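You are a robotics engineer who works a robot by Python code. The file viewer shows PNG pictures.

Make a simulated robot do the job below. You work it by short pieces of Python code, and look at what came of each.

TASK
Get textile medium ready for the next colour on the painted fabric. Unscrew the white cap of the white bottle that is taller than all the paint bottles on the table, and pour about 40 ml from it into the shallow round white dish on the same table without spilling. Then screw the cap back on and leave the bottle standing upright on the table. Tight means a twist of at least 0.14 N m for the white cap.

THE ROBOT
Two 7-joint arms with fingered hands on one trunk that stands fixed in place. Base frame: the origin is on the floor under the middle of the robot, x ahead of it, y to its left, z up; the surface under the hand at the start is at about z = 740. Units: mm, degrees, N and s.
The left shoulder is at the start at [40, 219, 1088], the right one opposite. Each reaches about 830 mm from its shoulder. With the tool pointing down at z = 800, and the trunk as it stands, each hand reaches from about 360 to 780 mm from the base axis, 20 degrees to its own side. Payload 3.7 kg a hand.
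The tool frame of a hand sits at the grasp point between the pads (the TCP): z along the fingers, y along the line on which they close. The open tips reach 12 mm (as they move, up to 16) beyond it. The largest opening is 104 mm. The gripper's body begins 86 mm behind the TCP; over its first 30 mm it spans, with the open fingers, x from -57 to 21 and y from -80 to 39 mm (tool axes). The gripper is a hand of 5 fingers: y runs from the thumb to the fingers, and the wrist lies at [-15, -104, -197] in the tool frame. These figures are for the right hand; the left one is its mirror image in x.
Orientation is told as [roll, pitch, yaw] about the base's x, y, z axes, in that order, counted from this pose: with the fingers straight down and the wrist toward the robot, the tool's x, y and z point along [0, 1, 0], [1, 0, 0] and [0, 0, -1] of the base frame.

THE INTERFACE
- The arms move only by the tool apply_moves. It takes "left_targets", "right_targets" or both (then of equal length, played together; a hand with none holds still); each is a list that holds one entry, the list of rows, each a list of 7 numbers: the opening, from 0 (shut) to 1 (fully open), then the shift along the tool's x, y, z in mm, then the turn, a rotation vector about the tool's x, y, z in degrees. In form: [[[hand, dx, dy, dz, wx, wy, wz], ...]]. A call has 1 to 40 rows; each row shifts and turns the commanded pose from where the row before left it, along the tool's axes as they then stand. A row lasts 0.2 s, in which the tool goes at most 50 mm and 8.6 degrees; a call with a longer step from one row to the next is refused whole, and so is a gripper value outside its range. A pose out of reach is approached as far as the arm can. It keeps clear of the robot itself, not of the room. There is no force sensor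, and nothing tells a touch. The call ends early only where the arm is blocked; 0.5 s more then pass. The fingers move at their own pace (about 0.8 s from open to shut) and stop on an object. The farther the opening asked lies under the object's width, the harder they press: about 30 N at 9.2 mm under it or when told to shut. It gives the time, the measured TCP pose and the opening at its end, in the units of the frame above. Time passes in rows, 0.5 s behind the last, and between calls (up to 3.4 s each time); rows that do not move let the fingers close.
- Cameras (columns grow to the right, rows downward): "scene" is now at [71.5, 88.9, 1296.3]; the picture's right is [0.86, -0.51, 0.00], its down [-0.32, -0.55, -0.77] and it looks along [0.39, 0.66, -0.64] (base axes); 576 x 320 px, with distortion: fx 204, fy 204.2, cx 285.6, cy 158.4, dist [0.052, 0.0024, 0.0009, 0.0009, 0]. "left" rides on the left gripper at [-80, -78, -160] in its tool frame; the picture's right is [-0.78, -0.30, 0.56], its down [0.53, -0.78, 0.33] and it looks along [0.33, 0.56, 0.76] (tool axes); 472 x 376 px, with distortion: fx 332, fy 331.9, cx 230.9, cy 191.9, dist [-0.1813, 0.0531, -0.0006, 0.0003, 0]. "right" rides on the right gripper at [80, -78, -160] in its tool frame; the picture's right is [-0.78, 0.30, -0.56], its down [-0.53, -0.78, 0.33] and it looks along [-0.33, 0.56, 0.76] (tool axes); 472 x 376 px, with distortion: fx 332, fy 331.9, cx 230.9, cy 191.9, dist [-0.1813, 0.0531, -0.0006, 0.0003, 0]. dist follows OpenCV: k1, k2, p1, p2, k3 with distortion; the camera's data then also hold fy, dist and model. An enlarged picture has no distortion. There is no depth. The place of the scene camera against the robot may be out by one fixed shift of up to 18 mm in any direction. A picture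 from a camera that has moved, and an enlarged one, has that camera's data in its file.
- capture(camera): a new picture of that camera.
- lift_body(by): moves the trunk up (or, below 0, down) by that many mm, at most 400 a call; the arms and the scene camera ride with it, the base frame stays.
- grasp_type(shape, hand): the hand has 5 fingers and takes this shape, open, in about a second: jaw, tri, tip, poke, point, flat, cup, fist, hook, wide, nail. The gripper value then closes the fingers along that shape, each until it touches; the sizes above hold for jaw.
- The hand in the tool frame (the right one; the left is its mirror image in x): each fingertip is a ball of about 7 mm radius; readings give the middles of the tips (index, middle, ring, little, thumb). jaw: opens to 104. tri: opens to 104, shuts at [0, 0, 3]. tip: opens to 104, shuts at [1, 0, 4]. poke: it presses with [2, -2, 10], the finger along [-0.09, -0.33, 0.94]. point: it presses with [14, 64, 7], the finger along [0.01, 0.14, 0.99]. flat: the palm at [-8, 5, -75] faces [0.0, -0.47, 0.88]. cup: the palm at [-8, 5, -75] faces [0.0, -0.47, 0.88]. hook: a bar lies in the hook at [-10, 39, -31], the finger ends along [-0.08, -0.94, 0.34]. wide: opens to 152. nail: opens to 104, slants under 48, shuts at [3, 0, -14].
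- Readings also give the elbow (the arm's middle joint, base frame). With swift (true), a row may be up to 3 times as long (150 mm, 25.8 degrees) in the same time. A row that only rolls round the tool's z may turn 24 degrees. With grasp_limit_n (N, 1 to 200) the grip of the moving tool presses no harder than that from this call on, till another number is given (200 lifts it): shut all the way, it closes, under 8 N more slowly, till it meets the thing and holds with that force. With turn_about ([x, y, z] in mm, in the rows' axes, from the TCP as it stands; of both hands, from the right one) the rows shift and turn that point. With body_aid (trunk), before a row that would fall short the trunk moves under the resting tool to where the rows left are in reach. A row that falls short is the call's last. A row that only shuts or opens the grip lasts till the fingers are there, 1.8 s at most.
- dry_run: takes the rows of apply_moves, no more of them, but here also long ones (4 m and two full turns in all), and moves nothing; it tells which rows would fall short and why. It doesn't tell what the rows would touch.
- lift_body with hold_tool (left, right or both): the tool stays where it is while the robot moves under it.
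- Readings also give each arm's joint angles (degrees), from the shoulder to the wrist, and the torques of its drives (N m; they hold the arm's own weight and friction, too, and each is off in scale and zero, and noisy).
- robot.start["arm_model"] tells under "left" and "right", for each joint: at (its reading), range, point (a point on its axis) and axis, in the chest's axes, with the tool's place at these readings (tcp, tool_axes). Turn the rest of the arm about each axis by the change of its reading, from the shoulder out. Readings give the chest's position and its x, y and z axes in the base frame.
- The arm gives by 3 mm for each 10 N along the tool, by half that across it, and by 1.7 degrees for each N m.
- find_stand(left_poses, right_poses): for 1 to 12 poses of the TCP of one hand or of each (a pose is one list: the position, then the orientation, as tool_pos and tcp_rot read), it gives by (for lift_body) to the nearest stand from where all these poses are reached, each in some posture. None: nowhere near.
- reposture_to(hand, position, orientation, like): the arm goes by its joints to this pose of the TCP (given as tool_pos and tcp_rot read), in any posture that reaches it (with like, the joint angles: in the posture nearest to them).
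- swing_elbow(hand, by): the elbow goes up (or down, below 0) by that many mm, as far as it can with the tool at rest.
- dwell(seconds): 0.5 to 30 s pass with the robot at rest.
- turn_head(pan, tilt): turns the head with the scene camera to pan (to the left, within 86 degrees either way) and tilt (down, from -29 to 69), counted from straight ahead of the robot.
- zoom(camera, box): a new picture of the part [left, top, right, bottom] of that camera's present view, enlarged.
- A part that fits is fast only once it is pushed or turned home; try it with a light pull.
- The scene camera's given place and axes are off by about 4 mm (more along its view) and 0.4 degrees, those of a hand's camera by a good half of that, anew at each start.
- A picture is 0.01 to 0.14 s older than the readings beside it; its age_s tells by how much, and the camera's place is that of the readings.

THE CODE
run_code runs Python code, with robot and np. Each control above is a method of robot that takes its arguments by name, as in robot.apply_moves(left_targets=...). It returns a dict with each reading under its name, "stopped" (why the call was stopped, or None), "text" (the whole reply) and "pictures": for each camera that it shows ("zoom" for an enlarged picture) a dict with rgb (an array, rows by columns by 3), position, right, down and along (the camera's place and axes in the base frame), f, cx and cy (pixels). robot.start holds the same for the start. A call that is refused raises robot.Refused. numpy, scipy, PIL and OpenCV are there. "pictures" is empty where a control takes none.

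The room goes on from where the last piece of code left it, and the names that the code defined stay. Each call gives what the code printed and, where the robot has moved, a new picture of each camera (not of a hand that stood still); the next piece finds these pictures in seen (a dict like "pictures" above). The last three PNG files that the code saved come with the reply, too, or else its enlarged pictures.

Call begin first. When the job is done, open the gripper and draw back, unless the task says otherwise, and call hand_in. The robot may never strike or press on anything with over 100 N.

Request:
begin()

```text
The code runs in /workdir/runs/start0.
time: 0.0
left_tool_pos: [329.2, 376.3, 1088.5]
left_tcp_rot: [0.0, 0.0, -0.1]
left_grip_width: 103.6
left_shape: jaw
left_fingertips: [[-5.8, 57.6, 3.1], [10.9, 59.5, 4.7], [27.9, 59.8, 0.1], [42.5, 56.5, -19.1], [-0.4, -58.9, 2.2]]
left_joint angles: [0.4, 89.6, 47.2, 124.4, 95.7, -99.0, 34.4]
left_joint torques: [4.96, 14.18, 5.78, -2.36, -0.42, 0.68, -0.04]
left_elbow: [51.4, 533.5, 1097.4]
right_tool_pos: [421.4, 53.5, 1063.1]
right_tcp_rot: [-0.1, 0.1, 0.0]
right_grip_width: 103.3
right_shape: jaw
right_fingertips: [[5.9, 57.5, 2.4], [-11.3, 59.1, 3.7], [-27.3, 59.5, -0.1], [-43.1, 57.3, -19.2], [0.1, -58.8, 1.7]]
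right_joint angles: [111.8, 9.4, -79.2, 101.9, -103.2, 100.9, -90.1]
right_joint torques: [11.76, 2.36, 4.8, -2.39, -0.56, -0.01, -0.01]
right_elbow: [332.0, -249.8, 1206.0]
trunk travel left (down, up): [-325.0, 146.0]
chest position: [0.3, 2.3, 1086.2]
chest axes: [[1.0, 0.0002, -0.0008], [-0.0002, 1.0, -0.0021], [0.0008, 0.0021, 1.0]]
head pan, tilt: [59.6, 39.8]
at 0 s; pictures: scene, right, left
```

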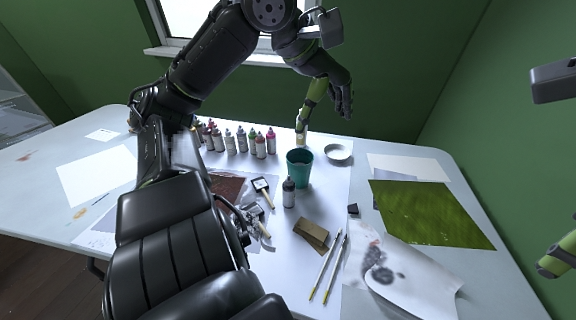

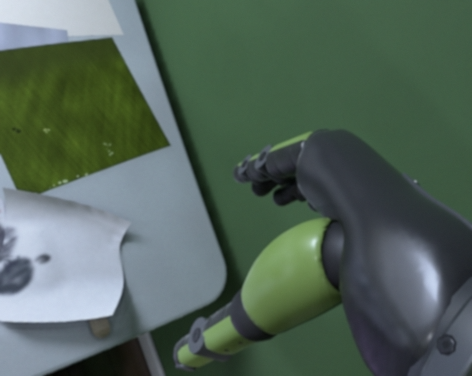

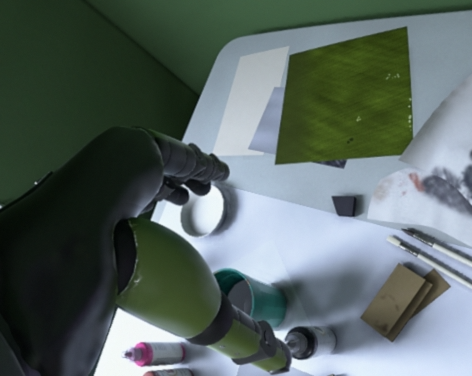

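```python
import json
for k,v in robot.start.items():
    if k not in('pictures','text'): print(k, v)
for c,p in robot.start['pictures'].items():
    print(c,{k:v for k,v in p.items() if k!='rgb'})
r=robot.zoom(camera='scene',box=[170,80,370,220])
print({k:v for k,v in r['pictures']['zoom'].items() if k!='rgb'}, r['pictures']['zoom']['rgb'].shape)
```

```text
stopped None
time 0.0
left_tool_pos [329.2, 376.3, 1088.5]
left_tcp_rot [0.0, 0.0, -0.1]
left_grip_width 103.6
left_shape jaw
left_fingertips [[-5.8, 57.6, 3.1], [10.9, 59.5, 4.7], [27.9, 59.8, 0.1], [42.5, 56.5, -19.1], [-0.4, -58.9, 2.2]]
left_joint angles [0.4, 89.6, 47.2, 124.4, 95.7, -99.0, 34.4]
left_joint torques [4.96, 14.18, 5.78, -2.36, -0.42, 0.68, -0.04]
left_elbow [51.4, 533.5, 1097.4]
right_tool_pos [421.4, 53.5, 1063.1]
right_tcp_rot [-0.1, 0.1, 0.0]
right_grip_width 103.3
right_shape jaw
right_fingertips [[5.9, 57.5, 2.4], [-11.3, 59.1, 3.7], [-27.3, 59.5, -0.1], [-43.1, 57.3, -19.2], [0.1, -58.8, 1.7]]
right_joint angles [111.8, 9.4, -79.2, 101.9, -103.2, 100.9, -90.1]
right_joint torques [11.76, 2.36, 4.8, -2.39, -0.56, -0.01, -0.01]
right_elbow [332.0, -249.8, 1206.0]
trunk travel left (down, up) [-325.0, 146.0]
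chest position [0.3, 2.3, 1086.2]
chest axes [[1.0, 0.0002, -0.0008], [-0.0002, 1.0, -0.0021], [0.0008, 0.0021, 1.0]]
head pan, tilt [59.6, 39.8]
arm_model {'left': {'at': [0.36, 89.56, 47.24, 124.36, 95.69, -98.96, 34.45], 'range': [[-66.0, 170.0], [-23.0, 147.0], [-147.0, 147.0], [2.0, 144.0], [-164.0, 164.0], [-115.0, 115.0], [-172.0, 172.0]], 'point': [[39.1, 148.3, 0.9], [39.1, 216.9, 1.1], [39.1, 312.0, 0.5], [52.6, 534.1, 14.1], [112.3, 498.1, 79.8], [223.1, 386.5, 201.9], [256.2, 386.6, 158.0]], 'axis': [[0.0, -1.0, -0.0021], [1.0, 0.0, 0.0071], [-0.0001, -1.0, 0.0056], [0.739, -0.0038, -0.6737], [-0.5562, 0.5609, -0.6132], [-0.4517, -0.8234, -0.3436], [-0.6025, -0.0025, 0.7981]], 'slides': [False, False, False, False, False, False, False], 'tcp': [327.7, 372.1, 4.7], 'tool_axes': [[0.0002, 1.0, 0.0033], [1.0, -0.0002, 0.0008], [0.0008, 0.0033, -1.0]]}, 'right': {'at': [111.76, 9.35, -79.17, 101.91, -103.22, 100.9, -90.1], 'range': [[-66.0, 170.0], [-23.0, 147.0], [-147.0, 147.0], [2.0, 144.0], [-164.0, 164.0], [-115.0, 115.0], [-172.0, 172.0]], 'point': [[39.1, -152.9, 0.3], [39.1, -221.4, 0.2], [126.3, -237.0, 35.0], [331.3, -253.8, 121.0], [339.0, -161.1, 143.7], [316.6, 34.3, 174.6], [349.7, 34.5, 130.7]], 'axis': [[0.0, -1.0, -0.0021], [0.3715, 0.0019, -0.9284], [0.9161, -0.1633, 0.3662], [-0.3932, -0.1873, 0.9002], [-0.1124, 0.9815, 0.1551], [-0.7984, 0.0038, -0.6021], [0.6021, 0.0025, -0.7984]], 'slides': [False, False, False, False, False, False, False], 'tcp': [421.1, 50.0, -22.6], 'tool_axes': [[0.0001, 1.0, 0.0032], [1.0, -0.0001, 0.0003], [0.0003, 0.0032, -1.0]]}}
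scene {'position': array([  71.5,   88.9, 1296.3]), 'right': array([ 8.628e-01, -5.056e-01,  3.000e-04]), 'down': array([-0.324 , -0.5535, -0.7672]), 'along': array([ 0.3881,  0.6618, -0.6414]), 'f': 204.0, 'cx': 285.6, 'cy': 158.4, 'fy': 204.2, 'dist': array([0.052 , 0.0024, 0.0009, 0.0009, 0.    ]), 'model': 'radial', 'age_s': 0.043}
right {'position': array([ 344.4,  135.6, 1221.4]), 'right': array([ 0.2968, -0.7756,  0.5571]), 'down': array([-0.7767, -0.5355, -0.3316]), 'along': array([ 0.5555, -0.3342, -0.7614]), 'f': 332.0, 'cx': 230.9, 'cy': 191.9, 'fy': 331.9, 'dist': array([-0.1813,  0.0531, -0.0006,  0.0003,  0.    ]), 'model': 'radial', 'age_s': 0.032}
left {'position': array([ 250.7,  295.3, 1249.2]), 'right': array([-0.2985, -0.7769, -0.5545]), 'down': array([-0.7768,  0.5352, -0.3319]), 'along': array([ 0.5546,  0.3316, -0.7632]), 'f': 332.0, 'cx': 230.9, 'cy': 191.9, 'fy': 331.9, 'dist': array([-0.1813,  0.0531, -0.0006,  0.0003,  0.    ]), 'model': 'radial', 'age_s': 0.027}
{'position': array([  71.5,   88.9, 1296.3]), 'right': array([ 8.628e-01, -5.056e-01,  3.000e-04]), 'down': array([-0.324 , -0.5535, -0.7672]), 'along': array([ 0.3881,  0.6618, -0.6414]), 'f': 469.8, 'cx': 322.8, 'cy': 179.0, 'age_s': 0.043} (320, 576, 3)
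at 0 s; pictures: 002_zoom.png
```

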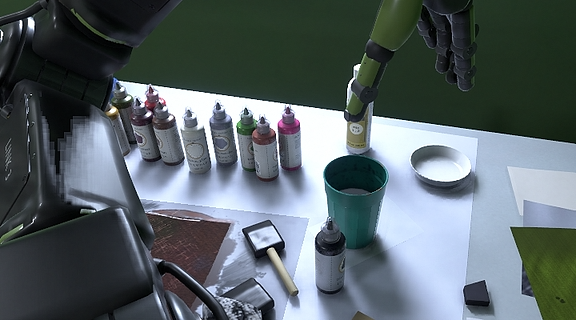

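```python
import cv2
from PIL import Image
from scipy.spatial.transform import Rotation as Rot
R0=np.array([[0,1,0],[1,0,0],[0,0,-1.]]).T
def rpy2R(rpy): return Rot.from_euler('xyz',rpy,degrees=True).as_matrix()@R0
def R2rpy(R): return Rot.from_matrix(R@R0.T).as_euler('xyz',degrees=True)
def ray(p,u,v):
    f=p['f'];fy=p.get('fy',f)
    if 'dist' in p and p['dist'] is not None:
        K=np.array([[f,0,p['cx']],[0,fy,p['cy']],[0,0,1.]])
        x,y=cv2.undistortPointsIter(np.array([[[u,v]]],float),K,np.array(p['dist'],float),None,None,(3,100,1e-9))[0,0]
    else: x,y=(u-p['cx'])/f,(v-p['cy'])/fy
    d=np.array(p['along'])+x*np.array(p['right'])+y*np.array(p['down'])
    return np.array(p['position'],float),d/np.linalg.norm(d)
def onz(p,u,v,z=740):
    o,d=ray(p,u,v); return o+d*(z-o[2])/d[2]
def proj(p,X):
    X=np.atleast_2d(np.array(X,float))-p['position']
    c=np.stack([X@p['right'],X@p['down'],X@p['along']],1)
    f=p['f'];fy=p.get('fy',f)
    K=np.array([[f,0,p['cx']],[0,fy,p['cy']],[0,0,1.]])
    d=np.array(p['dist'],float) if 'dist' in p else np.zeros(5)
    return cv2.projectPoints(c,np.zeros(3),np.zeros(3),K,d)[0][:,0]
def tri(obs):
    A=np.zeros((3,3));b=np.zeros(3)
    for p,u,v in obs:
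        o,d=ray(p,u,v);M=np.eye(3)-np.outer(d,d);A+=M;b+=M@o
    X=np.linalg.solve(A,b)
    return X,[float(np.linalg.norm(np.cross(X-ray(p,u,v)[0],ray(p,u,v)[1]))) for p,u,v in obs]
def zm(cam,box):
    return robot.zoom(camera=cam,box=box)['pictures']['zoom']
def save(p,name,s=1):
    im=Image.fromarray(np.array(p['rgb'] if isinstance(p,dict) else p).astype(np.uint8))
    if s!=1: im=im.resize((int(im.width*s),int(im.height*s)),Image.LANCZOS)
    im.save(name)
z1=zm('scene',[265,95,361,175])
save(z1,'a.png',2)
s0=robot.start['pictures']['scene']
for n,(u,v) in dict(bottle=(301,146),dish=(338,154),cup=(299,183),black=(289,205)).items(): print(n,onz(s0,u,v))
```

```text
bottle [513.7474906 703.6050376 740.       ]
dish [619.77052047 573.58244856 740.        ]
cup [379.12596498 515.07549006 740.        ]
black [295.61989296 448.58872162 740.        ]
at 0 s; pictures: a.png
```

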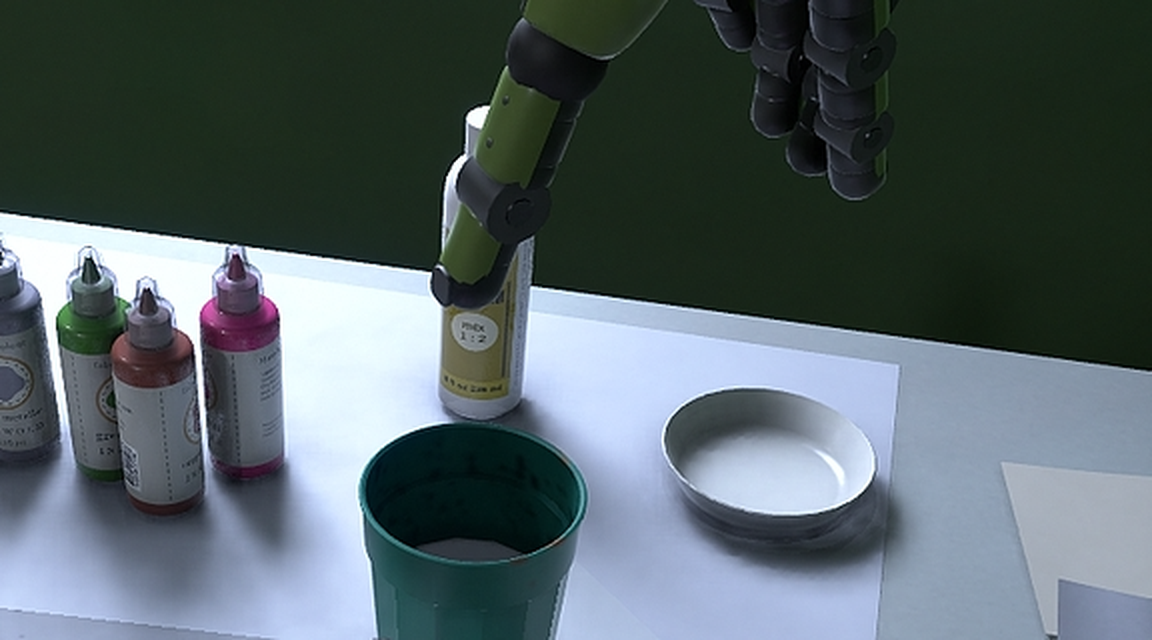

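```python
r=robot.turn_head(pan=10,tilt=50)
print(r['text'])
s1=r['pictures']['scene']
save(s1,'a.png',2)
save(s0,'b.png',2)
```

```text
time: 1.6
left_tool_pos: [329.6, 376.6, 1088.2]
left_tcp_rot: [-0.1, 0.1, -0.1]
left_grip_width: 103.6
left_shape: jaw
left_fingertips: [[-5.8, 57.6, 3.1], [10.9, 59.5, 4.7], [27.9, 59.8, 0.1], [42.5, 56.5, -19.1], [-0.4, -58.9, 2.2]]
left_joint angles: [0.3, 89.5, 47.2, 124.3, 95.7, -99.0, 34.4]
left_joint torques: [4.98, 14.04, 5.29, -2.5, -0.39, 0.73, -0.01]
left_elbow: [55.4, 537.1, 1101.7]
right_tool_pos: [421.6, 53.2, 1063.3]
right_tcp_rot: [-0.1, 0.1, 0.0]
right_grip_width: 103.3
right_shape: jaw
right_fingertips: [[5.9, 57.5, 2.4], [-11.3, 59.1, 3.7], [-27.3, 59.5, -0.1], [-43.1, 57.3, -19.2], [0.1, -58.8, 1.7]]
right_joint angles: [111.8, 9.3, -79.2, 101.8, -103.2, 100.9, -90.2]
right_joint torques: [11.66, 2.36, 4.58, -2.65, -0.55, -0.02, 0.02]
right_elbow: [329.4, -248.6, 1209.8]
trunk travel left (down, up): [-325.0, 146.0]
chest position: [0.3, 2.3, 1086.2]
chest axes: [[1.0, 0.0, -0.0008], [0.0, 1.0, -0.0021], [0.0008, 0.0021, 1.0]]
head pan, tilt: [10.0, 50.0]
Traceback (most recent call last):
  File "code3", line 4, in <module>
    s1=r['pictures']['scene']
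       ~~~~~~~~~~~~~^^^^^^^^^
KeyError: 'scene'
at 2 s; pictures: scene
```

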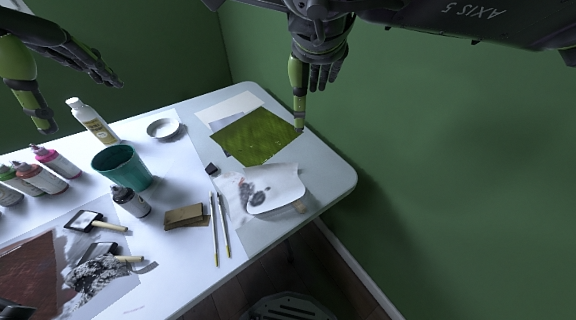

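```python
def cap(c): return robot.capture(camera=c)['pictures'][c]
s1=cap('scene')
print({k:v for k,v in s1.items() if k!='rgb'})
for n,(u,v) in dict(corner=(357,180),edge1=(170,318),edge2=(300,228),farcorner=(250,82),bottle=(113,141),dish=(163,130),cup=(138,182),black=(141,211),green=(255,137)).items(): print(n,onz(s1,u,v))
for n,(u,v) in dict(wall1=(318,222),wall2=(400,318)).items(): print(n,onz(s1,u,v,0))
z2=zm('scene',[40,80,220,200]);save(z2,'a.png',2)
save(s1,'b.png',2)
```

```text
{'position': array([ 109.1,   18.2, 1279.5]), 'right': array([ 0.1738, -0.9848,  0.0019]), 'down': array([-0.7546, -0.1344, -0.6423]), 'along': array([ 0.6327,  0.1102, -0.7665]), 'f': 204.0, 'cx': 285.6, 'cy': 158.4, 'fy': 204.2, 'dist': array([0.052 , 0.0024, 0.0009, 0.0009, 0.    ]), 'model': 'radial', 'age_s': 0.028}
corner [ 506.62307852 -140.97446386  740.        ]
edge1 [ 98.43140605 253.56875891 740.        ]
edge2 [322.73151846  15.89331285 740.        ]
farcorner [1010.67006944  356.00767414  740.        ]
bottle [526.54150014 718.05802323 740.        ]
dish [611.85299216 581.95527598 740.        ]
cup [382.36182082 525.63057063 740.        ]
black [297.38173109 457.5668227  740.        ]
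green [637.89698856 227.84244285 740.        ]
wall1 [675.1464565  -96.57769668   0.        ]
wall2 [ 276.96708793 -512.81451611    0.        ]
at 2 s; pictures: a.png, b.png
```

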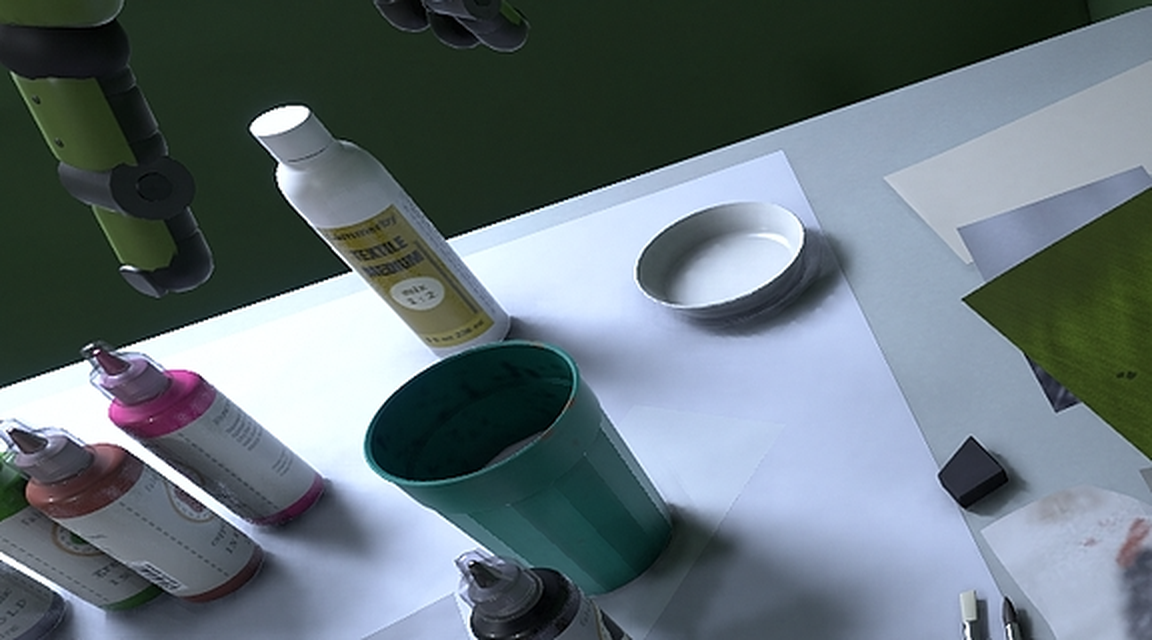

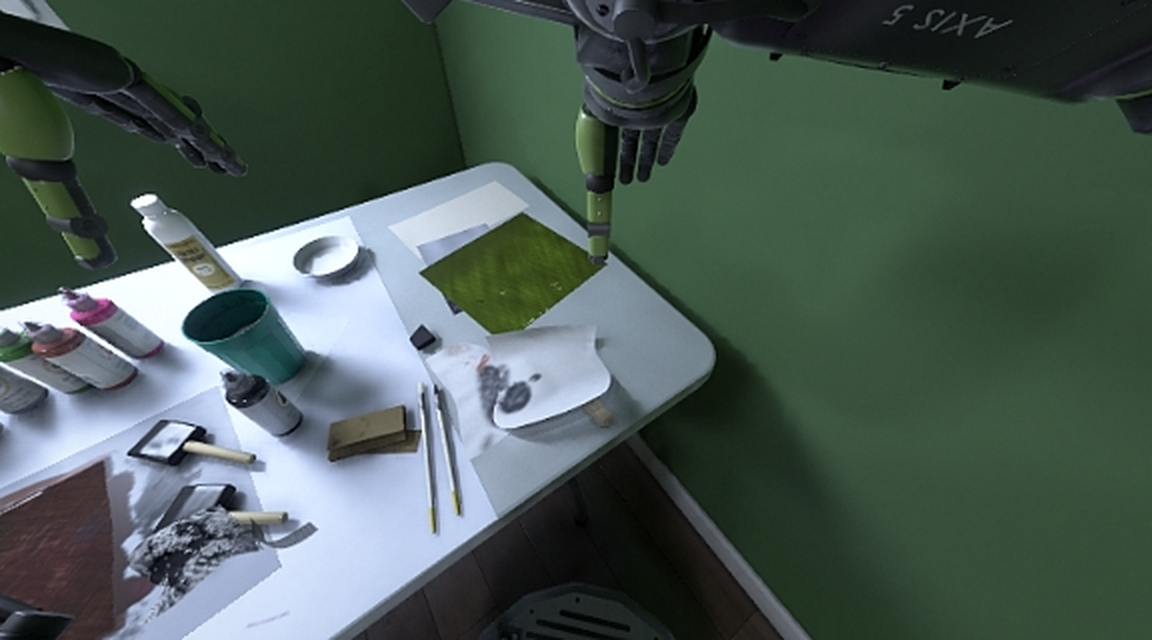

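```python
def height_at(p,u,v,xy):
    o,d=ray(p,u,v); t=np.dot(np.array(xy)-o[:2],d[:2])/np.dot(d[:2],d[:2]); return o+d*t
print('cap top',height_at(z2,281/2,121/2,(526,718)))
print('cap l/r',height_at(z2,250/2,129/2,(526,718)),height_at(z2,312/2,112/2,(526,718)))
print('base z1 l/r/front',onz(z1,440/2,398/2),onz(z1,522/2,398/2),onz(z1,481/2,419/2))
print('cup rim',height_at(z2,472/2,414/2,(385,528)))
for z in (755,760,765):print('dish rim',z,onz(z1,663/2,445/2,z),onz(z1,876/2,462/2,z),onz(z1,768/2,388/2,z),onz(z1,770/2,518/2,z))
print('pink base',onz(z1,247/2,462/2),'top',height_at(z1,235/2,245/2,onz(z1,247/2,462/2)[:2]))
print('copper base',onz(z1,165/2,495/2))
AM=robot.start['arm_model']
def fk(side,q,chest=np.array([0.3,2.3,1086.2])):
    m=AM[side];T=np.eye(4);pts=[];axs=[]
    for i in range(7):
        a=np.array(m['axis'][i]);a=a/np.linalg.norm(a);p=np.array(m['point'][i])
        pts.append(T[:3,:3]@p+T[:3,3]+chest);axs.append(T[:3,:3]@a)
        R=Rot.from_rotvec(a*np.radians(q[i]-m['at'][i])).as_matrix()
        Ti=np.eye(4);Ti[:3,:3]=R;Ti[:3,3]=p-R@p;T=T@Ti
    return T[:3,:3]@np.array(m['tcp'])+T[:3,3]+chest, T[:3,:3]@np.array(m['tool_axes']).T, np.array(pts), np.array(axs)
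for s in('left','right'):
    p,R,pts,ax=fk(s,AM[s]['at']);print(p,R2rpy(R));print(pts)
r=robot.dry_run(left_targets=[[[1,100,0,0,0,0,0]]]);print(r)
```

```text
cap top [523.67004674 719.37758089 907.67343675]
cap l/r [511.55946046 726.2085614  909.88698742] [536.14252224 711.75494572 906.13064148]
base z1 l/r/front [497.97710934 723.03678433 740.        ] [538.65176897 699.22394072 740.        ] [507.15192942 694.37152065 740.        ]
cup rim [383.83038244 528.62952761 852.53590763]
dish rim 755 [567.13271085 608.99572786 755.        ] [655.70159957 540.02260032 755.        ] [651.20893774 620.55817475 755.        ] [576.02758604 533.26338696 755.        ]
dish rim 760 [562.55454061 604.19159219 760.        ] [650.30531655 535.85557094 760.        ] [645.85415353 615.6472365  760.        ] [571.36725363 529.15879259 760.        ]
dish rim 765 [557.97637036 599.38745651 765.        ] [644.90903353 531.68854157 765.        ] [640.49936933 610.73629825 765.        ] [566.70692123 525.05419821 765.        ]
pink base [374.94162542 726.38413043 740.        ] top [374.8991542  726.4043432  876.49141853]
copper base [324.10204317 723.26387475 740.        ]
[ 328.   374.4 1090.9] [ 0.18907997 -0.04581746 -0.01153472]
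[[  39.4  150.6 1087.1]
 [  39.4  219.2 1087.3]
 [  39.4  314.3 1086.7]
 [  52.9  536.4 1100.3]
 [ 112.6  500.4 1166. ]
 [ 223.4  388.8 1288.1]
 [ 256.5  388.9 1244.2]]
[ 421.4   52.3 1063.6] [ 0.18334673 -0.01717948 -0.00575705]
[[  39.4 -150.6 1086.5]
 [  39.4 -219.1 1086.4]
 [ 126.6 -234.7 1121.2]
 [ 331.6 -251.5 1207.2]
 [ 339.3 -158.8 1229.9]
 [ 316.9   36.6 1260.8]
 [ 350.    36.8 1216.9]]
{'stopped': None, 'text': 'every row is in reach\nleft fingertips at the last pose, as now bent (base frame): [[387.0, 469.0, 1087.0], [388.0, 486.0, 1086.0], [389.0, 503.0, 1090.0], [386.0, 518.0, 1109.0], [270.0, 476.0, 1088.0]]', 'every row is in reach': '', 'left fingertips at the last pose, as now bent (base frame)': [[387.0, 469.0, 1087.0], [388.0, 486.0, 1086.0], [389.0, 503.0, 1090.0], [386.0, 518.0, 1109.0], [270.0, 476.0, 1088.0]], 'pictures': {}}
at 2 s; pictures: scene
```

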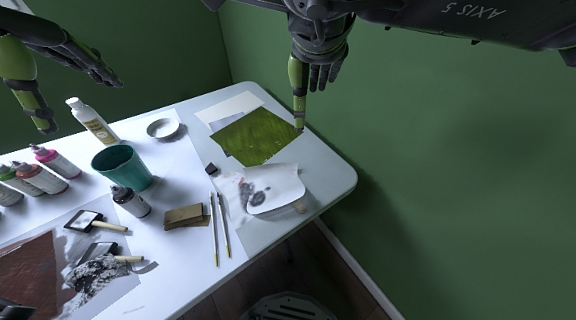

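```python
from scipy.optimize import least_squares
np.set_printoptions(precision=2,suppress=True,linewidth=160)
ST={}
def upd(r):
    for k,v in r.items():
        if k.startswith(('left_','right_','chest','time','trunk')): ST[k]=v
    return r
upd(robot.start)
def pose(s): return np.array(ST[s+'_tool_pos'],float),rpy2R(ST[s+'_tcp_rot'])
GR={'left':1.0,'right':1.0}
def rows_from(p0,R0_,path,g):
    rows=[];p,R=p0,R0_
    for i,(pp,RR) in enumerate(path):
        d=R.T@(pp-p);w=Rot.from_matrix(R.T@RR).as_rotvec(degrees=True)
        rows.append([float(g)]+[float(x) for x in d]+[float(x) for x in w]);p,R=pp,RR
    return rows
def interp(p0,Ra,p1,Rb,mm=30,deg=6,ease=True):
    w=Rot.from_matrix(Ra.T@Rb).as_rotvec()
    n=max(1,int(np.ceil(max(np.linalg.norm(p1-p0)/mm,np.degrees(np.linalg.norm(w))/deg))))
    if ease and n>=3:
        v=np.array([0.33,0.67]+[1.]*(n-2)+[0.67,0.33]); s=np.cumsum(v)/v.sum()
    else: s=np.arange(1,n+1)/n
    return [(p0+(p1-p0)*t,Ra@Rot.from_rotvec(w*t).as_matrix()) for t in s]
def show(s):
    print(s,'t',ST['time'],'pos',ST[s+'_tool_pos'],'rot',ST[s+'_tcp_rot'],'w',ST[s+'_grip_width'],'q',ST[s+'_joint angles'],'elb',ST[s+'_elbow'],'tau',ST[s+'_joint torques'],'chest',ST['chest position'][2])
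def play(s,rows,**kw):
    for i in range(0,len(rows),40):
        r=upd(robot.apply_moves(**{s+'_targets':[rows[i:i+40]]},**kw))
        if r['stopped']: print('STOPPED',r['stopped']);break
    return r
def move(s,p=None,R=None,g=None,mm=30,deg=6,dry=False,quiet=False,**kw):
    p0,Ra=pose(s)
    p=p0 if p is None else np.array(p,float);R=Ra if R is None else R
    if g is not None and not dry: GR[s]=g
    rows=rows_from(p0,Ra,interp(p0,Ra,p,R,mm,deg),GR[s])
    if dry:
        t=robot.dry_run(**{s+'_targets':[rows[:40]]})['text'];print(t);return t
    r=play(s,rows,**kw)
    if not quiet: show(s)
    return r
def Rside(head,th):
    h=np.radians(head);t=np.radians(th)
    z=np.array([np.cos(h)*np.cos(t),np.sin(h)*np.cos(t),-np.sin(t)]);y=np.array([-np.sin(h),np.cos(h),0]);return np.stack([np.cross(y,z),y,z],1)
def ik(s,p,R,q0,cz=1086.2,elb=None):
    rg=np.array(AM[s]['range']);q0=np.clip(np.array(q0,float),rg[:,0]+1.01,rg[:,1]-1.01);ch=np.array([0.3,2.3,cz])
    def f(q):
        pp,RR,pts,_=fk(s,q,ch)
        e=[pp-p,Rot.from_matrix(RR@R.T).as_rotvec()*300,(q-q0)*0.02]
        if elb is not None:e.append([(pts[3][2]-elb)*0.1])
        return np.concatenate(e)
    r=least_squares(f,q0,bounds=(rg[:,0]+1,rg[:,1]-1))
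    return r.x,np.linalg.norm(r.fun[:6]),fk(s,r.x,ch)[2]
def simpath(s,path,q0,cz=1086.2,every=4):
    q=np.array(q0,float)
    for i,(p,R) in enumerate(path):
        q,e,pts=ik(s,p,R,q,cz)
        if i%every==0 or i==len(path)-1: print(i,q.round(0),'err %.1f'%e,'elb',pts[3].round(0),'wr',pts[5].round(0))
    return q
p0,Ra=pose('left')
Rg=Rside(62,10)
q=simpath('left',interp(p0,Ra,np.array([519,711,1000.]),Rg),ST['left_joint angles'])
q=simpath('left',interp(np.array([519,711,1000.]),Rg,np.array([519,711,835.]),Rg),q)
move('left',[519,711,1000],Rg,dry=True)
print(robot.find_stand(left_poses=[[519,711,835]+list(R2rpy(Rg))])['text'])
```

```text
0 [  0.  88.  47. 125.  94. -99.  35.] err 0.0 elb [  53.  537. 1090.] wr [ 223.  394. 1282.]
4 [ -1.  74.  51. 130.  73. -99.  42.] err 0.0 elb [  51.  529. 1017.] wr [ 205.  413. 1239.]
8 [ -4.  63.  50. 134.  49. -92.  51.] err 0.0 elb [ 43. 509. 957.] wr [ 206.  419. 1184.]
12 [ -4.  55.  40. 133.  21. -84.  67.] err 0.0 elb [ 43. 487. 917.] wr [ 233.  419. 1129.]
16 [  4.  48.  25. 125.  -7. -81.  86.] err 0.0 elb [ 71. 462. 885.] wr [ 286.  420. 1080.]
20 [ 17.  40.  14. 109. -32. -80. 105.] err 0.0 elb [128. 428. 865.] wr [ 361.  430. 1044.]
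24 [ 33.  34.   8.  85. -51. -81. 129.] err 0.0 elb [200. 399. 880.] wr [ 449.  456. 1023.]
28 [ 50.  31.   4.  58. -61. -83. 151.] err 0.0 elb [260. 384. 929.] wr [ 519.  488. 1020.]
0 [ 49.  31.   4.  57. -61. -82. 152.] err 0.0 elb [258. 383. 926.] wr [ 519.  488. 1010.]
4 [ 45.  29.   3.  46. -63. -78. 167.] err 0.0 elb [249. 373. 905.] wr [519. 488. 910.]
7 [ 45.  18.  30.  41. -90. -66. 171.] err 10.7 elb [264. 329. 891.] wr [510. 486. 863.]
every row is in reach
left fingertips at the last pose, as now bent (base frame): [[468.0, 741.0, 1007.0], [466.0, 740.0, 990.0], [462.0, 734.0, 974.0], [455.0, 714.0, 962.0], [571.0, 685.0, 1001.0]]
by: -200.0
at 2 s; pictures: scene
```

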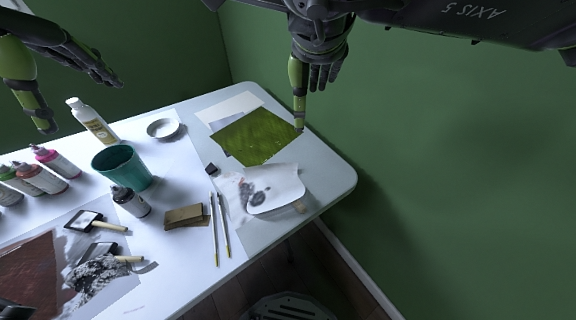

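```python
def ik3(s,p,R,q3,cz,branch):
    rg=np.array(AM[s]['range']);ch=np.array([0.3,2.3,cz]);best=None
    rng=np.random.default_rng(0)
    for t in range(6):
        x0=np.array([40,30,60,rng.uniform(-150,150),branch*70,rng.uniform(-150,150)])
        def f(x):
            q=np.insert(x,2,q3);pp,RR,_,_=fk(s,q,ch);return np.concatenate([pp-p,Rot.from_matrix(RR@R.T).as_rotvec()*300])
        lo=np.array([-66,-23,2,-360,min(0,branch*170),-360.]);hi=np.array([170,147,144,360,max(0,branch*170),360.])
        r=least_squares(f,x0,bounds=(lo,hi),max_nfev=60)
        if best is None or r.cost<best.cost: best=r
        if r.cost<0.01:break
    q=np.insert(best.x,2,q3);q[4]=(q[4]+180)%360-180;q[6]=(q[6]+180)%360-180
    return q,np.linalg.norm(best.fun),fk(s,q,ch)[2]
def table(s,name,p,R,cz,branch=-1,q3s=(0,30,60,90)):
    print(name,'cz',cz)
    for q3 in q3s:
        q,e,pts=ik3(s,np.array(p,float),R,q3,cz,branch);print('  ',q.round(0),'e %.0f'%e,'elb',pts[3].round(0),'wr',pts[5].round(0))
table('left','grasp',[519,711,835],Rside(62,10),1086)
table('left','grasp',[519,711,835],Rside(62,10),1000)
table('left','hold',[500,200,920],Rside(-45,10),1086)
table('left','hold',[500,200,920],Rside(-20,10),1086)
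table('left','pour',[560,620,810],rpy2R([0,0,30]),1086)
table('left','pour',[560,620,810],rpy2R([0,0,0]),1086)
table('left','prepour',[560,620,900],Rside(-60,10),1086)
table('left','prepour',[560,620,900],Rside(0,10),1086)
```

```text
grasp cz 1086
   [ 47.  28.   0.  32. -65. -75. 179.] e 0 elb [257. 368. 909.] wr [519. 488. 855.]
   [ 49.  20.  30.  32. -95. -66. 177.] e 0 elb [274. 336. 907.] wr [519. 488. 855.]
   [  55.   13.   60.   32. -128.  -57. -179.] e 0 elb [296. 310. 923.] wr [519. 488. 855.]
   [  64.   11.   90.   32. -166.  -52. -169.] e 0 elb [316. 301. 953.] wr [519. 488. 855.]
grasp cz 1000
   [ 45.  31.   0.  50. -59. -81. 163.] e 0 elb [246. 384. 825.] wr [519. 488. 855.]
   [ 49.  18.  30.  50. -89. -67. 159.] e 0 elb [277. 325. 819.] wr [519. 488. 855.]
   [  59.    8.   60.   50. -123.  -52.  163.] e 0 elb [313. 279. 852.] wr [519. 488. 855.]
   [  73.    4.   90.   50. -165.  -43.  180.] e 0 elb [340. 262. 909.] wr [519. 488. 855.]
hold cz 1086
   [ -3.  19.   0. 131.  13. -44.  93.] e 0 elb [ 43. 322. 787.] wr [287. 265. 939.]
   [  9. -23.  30. 130.  33. -66.  35.] e 13 elb [102. 105. 797.] wr [289. 281. 939.]
   [ 32. -23.  60. 121.  40. -93.  17.] e 88 elb [207. 112. 840.] wr [299. 372. 939.]
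   [  61.  -23.   90.  115.   22. -112.   -7.] e 117 elb [301. 114. 940.] wr [308. 407. 936.]
hold cz 1086
   [ -5. -22.   0. 132. -27. -42.  84.] e 0 elb [ 35. 103. 791.] wr [279. 169. 939.]
   [  7. -23.  30. 131.  21. -55.  45.] e 90 elb [ 93. 105. 795.] wr [279. 282. 938.]
   [ 29. -23.  60. 128.  34. -84.  24.] e 162 elb [195. 112. 832.] wr [267. 370. 952.]
   [  59.  -23.   90.  124.   22. -104.   -1.] e 191 elb [298. 114. 935.] wr [267. 405. 953.]
pour cz 1086
   [ 44.  46.   0.  54.  29. -69.   4.] e 0 elb [209. 446. 943.] wr [ 462.  581. 1007.]
   [ 50.  30.  30.  54.   2. -74. -13.] e 0 elb [255. 389. 927.] wr [ 462.  581. 1007.]
   [ 63.  18.  60.  54. -26. -70. -32.] e 0 elb [306. 336. 961.] wr [ 462.  581. 1007.]
   [ 79.  14.  90.  54. -54. -58. -47.] e 0 elb [ 337.  317. 1031.] wr [ 462.  581. 1007.]
pour cz 1086
   [ 55.  47.   0.  35.  48. -69. -40.] e 0 elb [228. 451. 980.] wr [ 456.  635. 1007.]
   [ 58.  38.  30.  35.  19. -75. -49.] e 0 elb [257. 421. 974.] wr [ 456.  635. 1007.]
   [ 67.  30.  60.  35. -13. -76. -60.] e 0 elb [288. 395. 995.] wr [ 455.  635. 1007.]
   [ 79.  28.  90.  35. -45. -70. -71.] e 0 elb [ 306.  384. 1036.] wr [ 455.  635. 1007.]
prepour cz 1086
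   [ 57.  54.   0.   8. 111. -74. -16.] e 22 elb [ 205.  477. 1004.] wr [357. 716. 927.]
   [ 58.  53.  30.   8.  81. -76. -16.] e 22 elb [ 205.  477. 1004.] wr [357. 716. 927.]
   [ 60.  51.  60.   8.  49. -78. -17.] e 22 elb [ 205.  477. 1004.] wr [357. 716. 927.]
   [ 63.  51.  90.   8.  17. -80. -19.] e 22 elb [ 205.  477. 1004.] wr [357. 716. 927.]
prepour cz 1086
   [  4.  57.   0.  87. -16. -36. 159.] e 0 elb [ 71. 486. 918.] wr [363. 516. 920.]
   [ 15.  26.  30.  87.   3. -32.  96.] e 0 elb [128. 370. 822.] wr [363. 516. 919.]
   [ 37.   4.  60.  87.  18. -39.  38.] e 0 elb [238. 261. 843.] wr [363. 516. 919.]
   [ 63.  -2.  90.  87.  19. -48.  -2.] e 0 elb [321. 226. 941.] wr [363. 516. 919.]
at 2 s; pictures: none, as the robot has not moved
```

```python
for h,th,cz in ((55,15,1060),(55,15,1020),(50,20,1060),(58,15,1030)):
    table('left',f'grasp {h} {th}',[519,711,840],Rside(h,th),cz,q3s=(15,45,75,90))
table('left','hold',[500,200,950],Rside(-60,12),1086,q3s=(0,15,30,45))
table('left','hold',[520,280,950],Rside(-45,12),1086,q3s=(0,15,30,45))
for yaw in(-30,0,45,90,120):
    table('right',f'cap {yaw}',[480,200,1010],rpy2R([0,0,yaw]),1086,branch=1,q3s=(-30,-60,-90))
```

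```text
grasp 55 15 cz 1060
   [ 39.  25.  15.  55. -64. -69. 157.] e 0 elb [232. 359. 851.] wr [493. 492. 877.]
   [ 47.  12.  45.  55. -95. -53. 153.] e 0 elb [274. 297. 861.] wr [493. 492. 877.]
   [  60.    4.   75.   55. -132.  -38.  162.] e 0 elb [316. 260. 910.] wr [493. 492. 877.]
   [  68.    3.   90.   55. -157.  -33.  174.] e 0 elb [332. 256. 942.] wr [493. 492. 877.]
grasp 55 15 cz 1020
   [ 40.  26.  15.  60. -62. -72. 150.] e 0 elb [236. 363. 817.] wr [493. 492. 877.]
   [ 49.  11.  45.  60. -92. -53. 145.] e 0 elb [283. 292. 830.] wr [493. 492. 877.]
   [  64.    2.   75.   60. -129.  -36.  154.] e 0 elb [326. 251. 887.] wr [493. 492. 877.]
   [  72.    1.   90.   60. -155.  -31.  167.] e 0 elb [341. 246. 925.] wr [493. 492. 877.]
grasp 50 20 cz 1060
   [ 35.  27.  15.  61. -54. -69. 146.] e 0 elb [218. 369. 845.] wr [477. 498. 893.]
   [ 45.  11.  45.  61. -82. -50. 138.] e 0 elb [268. 296. 854.] wr [477. 498. 893.]
   [  60.    2.   75.   61. -117.  -32.  143.] e 0 elb [317. 252. 910.] wr [477. 498. 893.]
   [  69.    1.   90.   61. -143.  -25.  155.] e 0 elb [335. 247. 947.] wr [477. 498. 893.]
grasp 58 15 cz 1030
   [ 42.  25.  15.  55. -66. -73. 154.] e 0 elb [246. 359. 834.] wr [505. 491. 877.]
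   [ 51.  11.  45.  55. -96. -56. 151.] e 0 elb [287. 297. 847.] wr [505. 491. 877.]
   [  64.    4.   75.   55. -134.  -41.  160.] e 0 elb [325. 260. 898.] wr [505. 491. 877.]
   [  72.    3.   90.   55. -157.  -37.  171.] e 0 elb [339. 255. 931.] wr [505. 491. 877.]
hold cz 1086
   [  3.  38.   0. 127.  41. -40.  87.] e 0 elb [ 71. 417. 840.] wr [312. 318. 976.]
   [  7.  11.  15. 127.  47. -61.  59.] e 0 elb [ 94. 286. 781.] wr [312. 318. 976.]
   [ 16. -12.  30. 127.  42. -80.  39.] e 0 elb [142. 165. 792.] wr [312. 318. 976.]
   [ 28. -23.  45. 125.  38. -93.  26.] e 12 elb [190. 109. 830.] wr [314. 331. 976.]
hold cz 1086
   [ -1.  50.   0. 125.  19. -37. 117.] e 0 elb [ 55. 462. 883.] wr [308. 345. 976.]
   [  3.  22.  15. 125.  35. -51.  77.] e 0 elb [ 76. 341. 796.] wr [308. 345. 976.]
   [ 14.  -3.  30. 125.  36. -68.  50.] e 0 elb [132. 211. 783.] wr [308. 345. 976.]
   [ 26. -20.  45. 125.  31. -81.  31.] e 0 elb [187. 127. 821.] wr [308. 345. 976.]
cap -30 cz 1086
   [  73.  -23.  -30.   72. -175.  123. -114.] e 135 elb [ 320.  -86. 1017.] wr [ 433.   81. 1230.]
   [  87.  -23.  -60.   64. -147.  119.  -88.] e 47 elb [ 325.  -79. 1082.] wr [ 377.  181. 1208.]
   [ 109.  -23.  -90.   57. -107.  102.  -75.] e 26 elb [ 307.  -77. 1181.] wr [ 374.  208. 1206.]
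cap 0 cz 1086
   [  69.  -23.  -30.   77. -170.  113. -138.] e 96 elb [315. -86. 999.] wr [ 422.   76. 1219.]
   [  87.  -23.  -60.   65. -146.  107. -112.] e 3 elb [ 325.  -79. 1081.] wr [ 375.  181. 1207.]
   [ 110.  -18.  -90.   64. -107.   88.  -98.] e 0 elb [ 318. -102. 1186.] wr [ 376.  185. 1207.]
cap 45 cz 1086
   [  68.  -23.  -30.   75. -153.  101. -171.] e 33 elb [313. -86. 995.] wr [ 433.   79. 1207.]
   [  86.  -12.  -60.   71. -124.   86. -151.] e 0 elb [ 346. -137. 1076.] wr [ 417.  115. 1207.]
   [ 108.   -6.  -90.   71.  -94.   63. -142.] e 0 elb [ 338. -166. 1181.] wr [ 417.  115. 1207.]
cap 90 cz 1086
   [  78.  -23.  -30.   53. -125.   96.  148.] e 4 elb [ 325.  -86. 1045.] wr [ 495.   91. 1206.]
   [ 90. -13. -60.  52. -92.  80. 153.] e 0 elb [ 345. -131. 1098.] wr [ 495.   96. 1207.]
   [105.  -9. -90.  52. -59.  65. 148.] e 0 elb [ 339. -150. 1165.] wr [ 495.   96. 1207.]
cap 120 cz 1086
   [  85.  -23.  -30.   38. -110.  102.  117.] e 29 elb [ 328.  -86. 1077.] wr [ 532.   84. 1202.]
   [ 97. -23. -60.  24. -78.  93. 111.] e 11 elb [ 321.  -79. 1130.] wr [ 535.  107. 1205.]
   [103. -23. -90.  20. -45.  88. 107.] e 10 elb [ 316.  -77. 1152.] wr [ 536.  109. 1206.]
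at 2 s; pictures: none, as the robot has not moved
```

```python
upd(robot.turn_head(pan=48,tilt=36))
Rg=Rside(58,13)
p0,Ra=pose('left')
path=interp(p0,Ra,np.array([490,650,1070.]),Rg,ease=False)
pm,Rm=path[len(path)//2]
move('left',pm,Rm)
```

```text
left t 7.3 pos [414.5, 523.4, 1082.0] rot [-43.1, -29.2, 80.9] w 103.5 q [-1.4, 64.7, 33.1, 134.5, 15.1, -93.5, 87.8] elb [54.6, 509.9, 965.7] tau [5.45, 14.92, 5.61, 1.3, -0.81, 0.76, -0.03] chest 1088.0
at 7 s; pictures: scene, left
```

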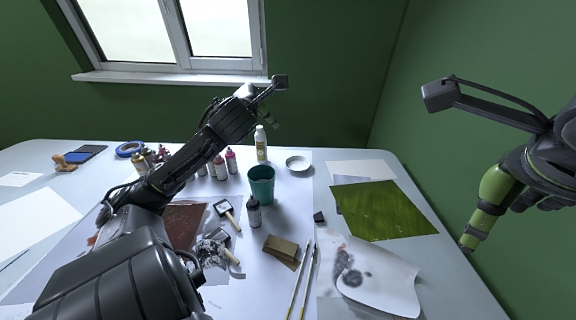

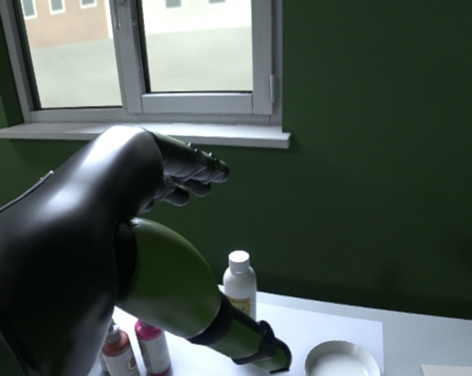

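```python
A1=zm('left',[190,235,290,315]);save(A1,'a.png',2)
A2=zm('scene',[230,118,326,178]);save(A2,'b.png',2)
A3=zm('scene',[150,60,310,200]);save(A3,'c.png',2)
print(A1['position'],A1['rgb'].shape,A1['f'],A2['f'])
```

```text
[ 340.2  381.4 1193.5] (376, 472, 3) 1489.7 1090.6
at 7 s; pictures: a.png, b.png, c.png
```

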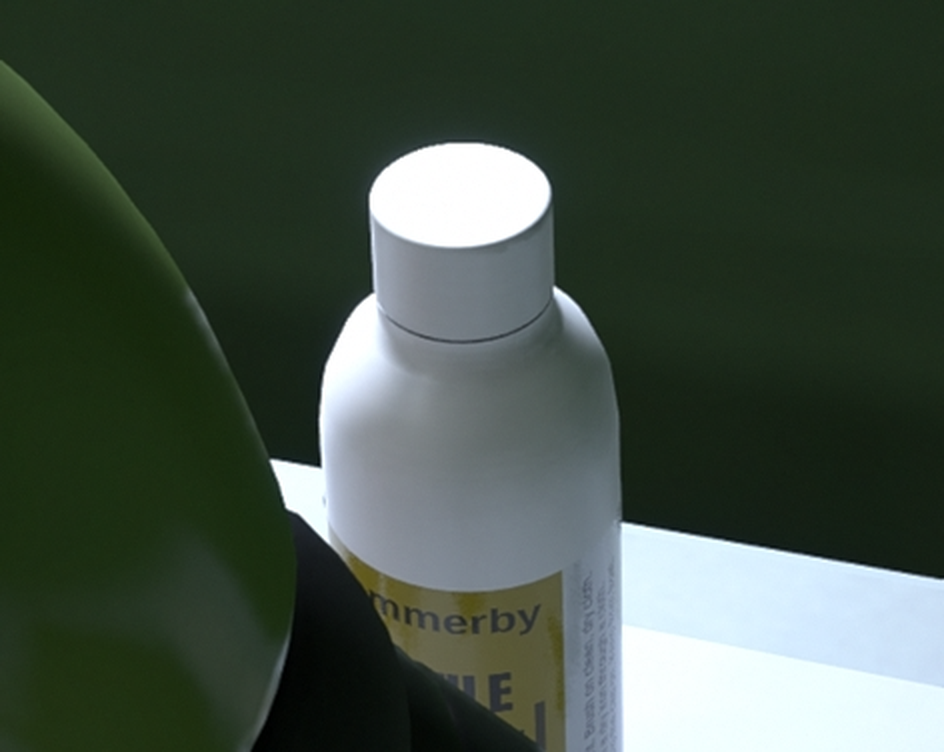

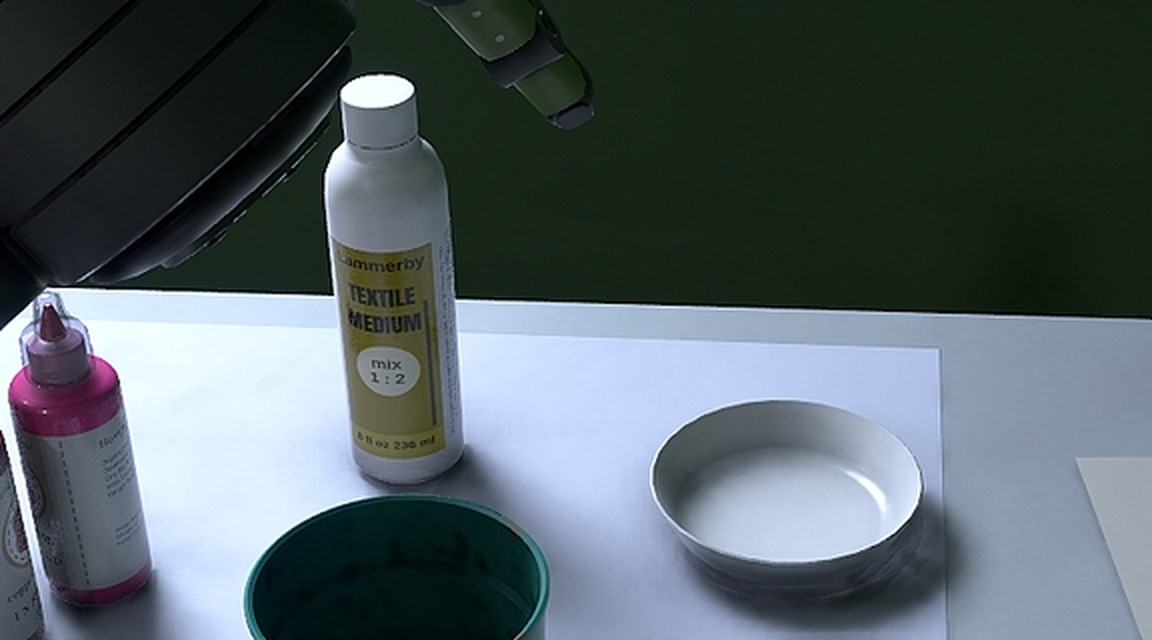

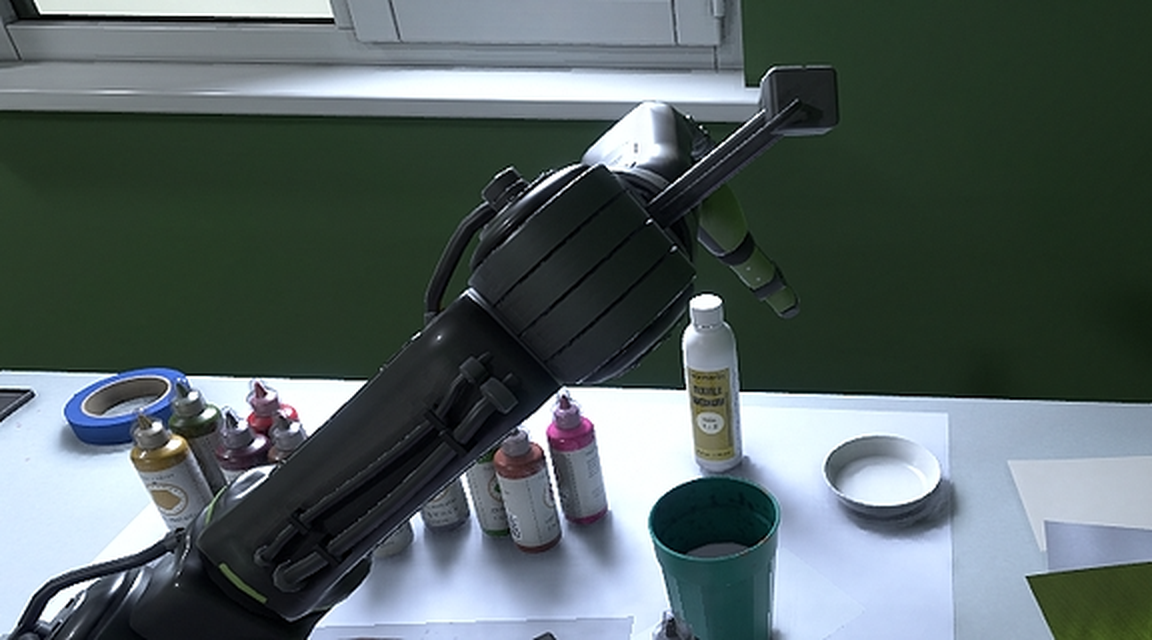

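```python
print(tri([(A1,461/2,195/2),(A2,378/2,91/2)]))
move('left',[490,650,1050],Rg)
```

```text
(array([532.21, 737.9 , 901.31]), [2.8836540992008053, 2.8836540992008293])
left t 10.5 pos [491.9, 648.8, 1047.2] rot [-77.0, -0.4, 148.2] w 103.5 q [44.7, 42.1, -10.4, 83.6, -41.6, -103.7, 140.3] elb [218.0, 430.6, 934.5] tau [12.25, 9.47, 3.37, 5.61, -1.03, 0.55, -0.06] chest 1087.1
at 10 s; pictures: scene, left
```

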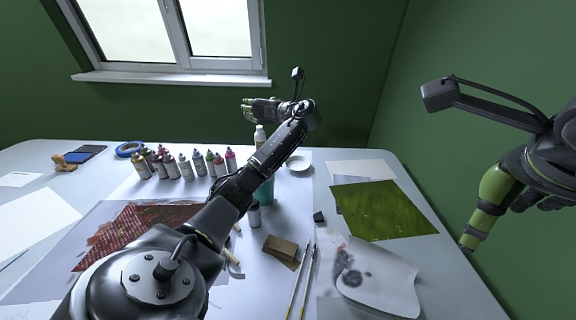

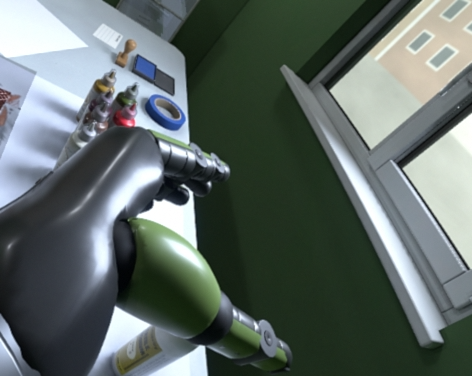

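```python
s2=seen['scene']
print('black top',height_at(s2,252.5,196,(297,455)), 'black base',onz(s2,255,223))
def segd(P,a,b):
    t=np.clip(np.dot(P-a,b-a)/np.dot(b-a,b-a),0,1);return np.linalg.norm(P-a-t*(b-a))
rim=[np.array([385+50*np.cos(a),528+50*np.sin(a),853]) for a in np.linspace(0,6.28,36)]
def clr(pts):
    return [round(min(segd(P,pts[3],pts[5]) for P in rim)),round(min(segd(np.array([297,455,z]),pts[3],pts[5]) for z in(876,850,820))),round(min(segd(np.array([297,455,z]),pts[1],pts[3]) for z in(876,850,820)))]
for z in (1000,920,840):
  for cz in (1086,1040):
    print('z',z,'cz',cz)
    for q3 in (-90,-60,-30,0,30,60):
        q,e,pts=ik3('left',np.array([522,716,z]),Rg,q3,cz,-1);print('  ',q.round(0),'e %.0f'%e,'elb',pts[3].round(0),'wr',pts[5].round(0),clr(pts))
```

```text
black top [299.91 453.38 863.54] black base [296.77 454.66 740.  ]
z 1000 cz 1086
   [  83.   60.  -90.   61.   11.  -96. -180.] e 0 elb [ 216.  482. 1066.] wr [ 507.  495. 1030.] [185, 181, 208]
   [ 66.  57. -60.  61.  -5. -96. 171.] e 0 elb [ 214.  477. 1023.] wr [ 507.  495. 1030.] [173, 151, 170]
   [ 54.  49. -30.  61. -25. -93. 159.] e 0 elb [222. 454. 975.] wr [ 507.  495. 1030.] [146, 111, 124]
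   [ 48.  35.   0.  61. -51. -83. 147.] e 0 elb [246. 403. 931.] wr [ 507.  495. 1030.] [125, 80, 91]
   [ 54.  18.  30.  61. -80. -66. 139.] e 0 elb [290. 328. 924.] wr [ 507.  495. 1030.] [141, 122, 136]
   [  66.    6.   60.   61. -114.  -47.  142.] e 0 elb [331. 267. 971.] wr [ 507.  495. 1030.] [175, 185, 213]
z 1000 cz 1040
   [ 88.  60. -90.  62.  11. -97. 175.] e 0 elb [ 214.  485. 1037.] wr [ 507.  495. 1030.] [179, 162, 184]
   [ 72.  58. -60.  62.  -6. -98. 165.] e 0 elb [216. 479. 994.] wr [ 507.  495. 1030.] [156, 130, 145]
   [ 59.  50. -30.  62. -26. -94. 154.] e 0 elb [228. 457. 947.] wr [ 507.  495. 1030.] [127, 88, 99]
   [ 53.  36.   0.  62. -51. -84. 141.] e 0 elb [258. 405. 904.] wr [ 507.  495. 1030.] [107, 59, 70]
   [ 59.  18.  30.  62. -81. -66. 133.] e 0 elb [303. 328. 901.] wr [ 507.  495. 1030.] [130, 116, 129]
   [  72.    5.   60.   62. -114.  -47.  136.] e 0 elb [341. 266. 952.] wr [ 507.  495. 1030.] [170, 182, 209]
z 920 cz 1086
   [  74.   56.  -90.   55.   12.  -92. -171.] e 0 elb [ 226.  470. 1032.] wr [507. 495. 950.] [116, 132, 172]
   [ 59.  53. -60.  55.  -6. -92. 180.] e 0 elb [218. 464. 991.] wr [507. 495. 950.] [108, 105, 140]
   [ 47.  46. -30.  55. -27. -89. 169.] e 0 elb [219. 441. 947.] wr [507. 495. 950.] [96, 71, 106]
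   [ 43.  33.   0.  55. -53. -80. 158.] e 0 elb [235. 393. 907.] wr [507. 495. 950.] [83, 56, 93]
   [ 47.  18.  30.  55. -82. -64. 151.] e 0 elb [271. 329. 899.] wr [507. 495. 950.] [93, 96, 131]
   [  59.    7.   60.   55. -116.  -47.  154.] e 0 elb [312. 276. 934.] wr [507. 495. 950.] [113, 145, 189]
z 920 cz 1040
   [  79.   58.  -90.   59.   11.  -94. -176.] e 0 elb [ 219.  479. 1006.] wr [507. 495. 950.] [111, 117, 153]
   [ 63.  56. -60.  59.  -6. -95. 175.] e 0 elb [215. 473. 963.] wr [507. 495. 950.] [101, 87, 121]
   [ 51.  48. -30.  59. -26. -92. 163.] e 0 elb [219. 450. 916.] wr [507. 495. 950.] [81, 49, 88]
   [ 46.  35.   0.  59. -51. -82. 151.] e 0 elb [240. 400. 873.] wr [507. 495. 950.] [67, 37, 79]
   [ 51.  18.  30.  59. -81. -65. 144.] e 0 elb [281. 328. 865.] wr [507. 495. 950.] [83, 94, 128]
   [  63.    6.   60.   59. -114.  -47.  146.] e 0 elb [323. 270. 908.] wr [507. 495. 950.] [109, 146, 190]
z 840 cz 1086
   [  65.   48.  -90.   41.   12.  -84. -164.] e 0 elb [245. 441. 992.] wr [507. 495. 870.] [52, 83, 127]
   [  54.   46.  -60.   41.   -9.  -85. -172.] e 0 elb [234. 435. 958.] wr [507. 495. 870.] [45, 59, 106]
   [ 45.  40. -30.  41. -32. -81. 179.] e 0 elb [230. 415. 925.] wr [507. 495. 870.] [38, 39, 92]
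   [ 42.  30.   0.  41. -58. -74. 171.] e 0 elb [239. 378. 898.] wr [507. 495. 870.] [39, 49, 99]
   [ 45.  19.  30.  41. -87. -62. 167.] e 0 elb [263. 334. 892.] wr [507. 495. 870.] [51, 83, 127]
   [  54.   11.   60.   41. -121.  -50.  171.] e 0 elb [294. 298. 914.] wr [507. 495. 870.] [63, 115, 162]
z 840 cz 1040
   [  70.   53.  -90.   50.   12.  -89. -168.] e 0 elb [233. 461. 970.] wr [507. 495. 870.] [46, 69, 114]
   [  56.   51.  -60.   50.   -7.  -89. -177.] e 0 elb [223. 454. 931.] wr [507. 495. 870.] [36, 40, 92]
   [ 46.  44. -30.  50. -29. -86. 173.] e 0 elb [221. 432. 890.] wr [507. 495. 870.] [26, 11, 81]
   [ 42.  32.   0.  50. -54. -77. 163.] e 0 elb [234. 388. 855.] wr [507. 495. 870.] [28, 41, 92]
   [ 46.  19.  30.  50. -84. -63. 157.] e 0 elb [265. 330. 847.] wr [507. 495. 870.] [48, 86, 129]
   [  56.    8.   60.   50. -117.  -48.  161.] e 0 elb [304. 283. 877.] wr [507. 495. 870.] [64, 124, 172]
at 10 s; pictures: none, as the robot has not moved
```

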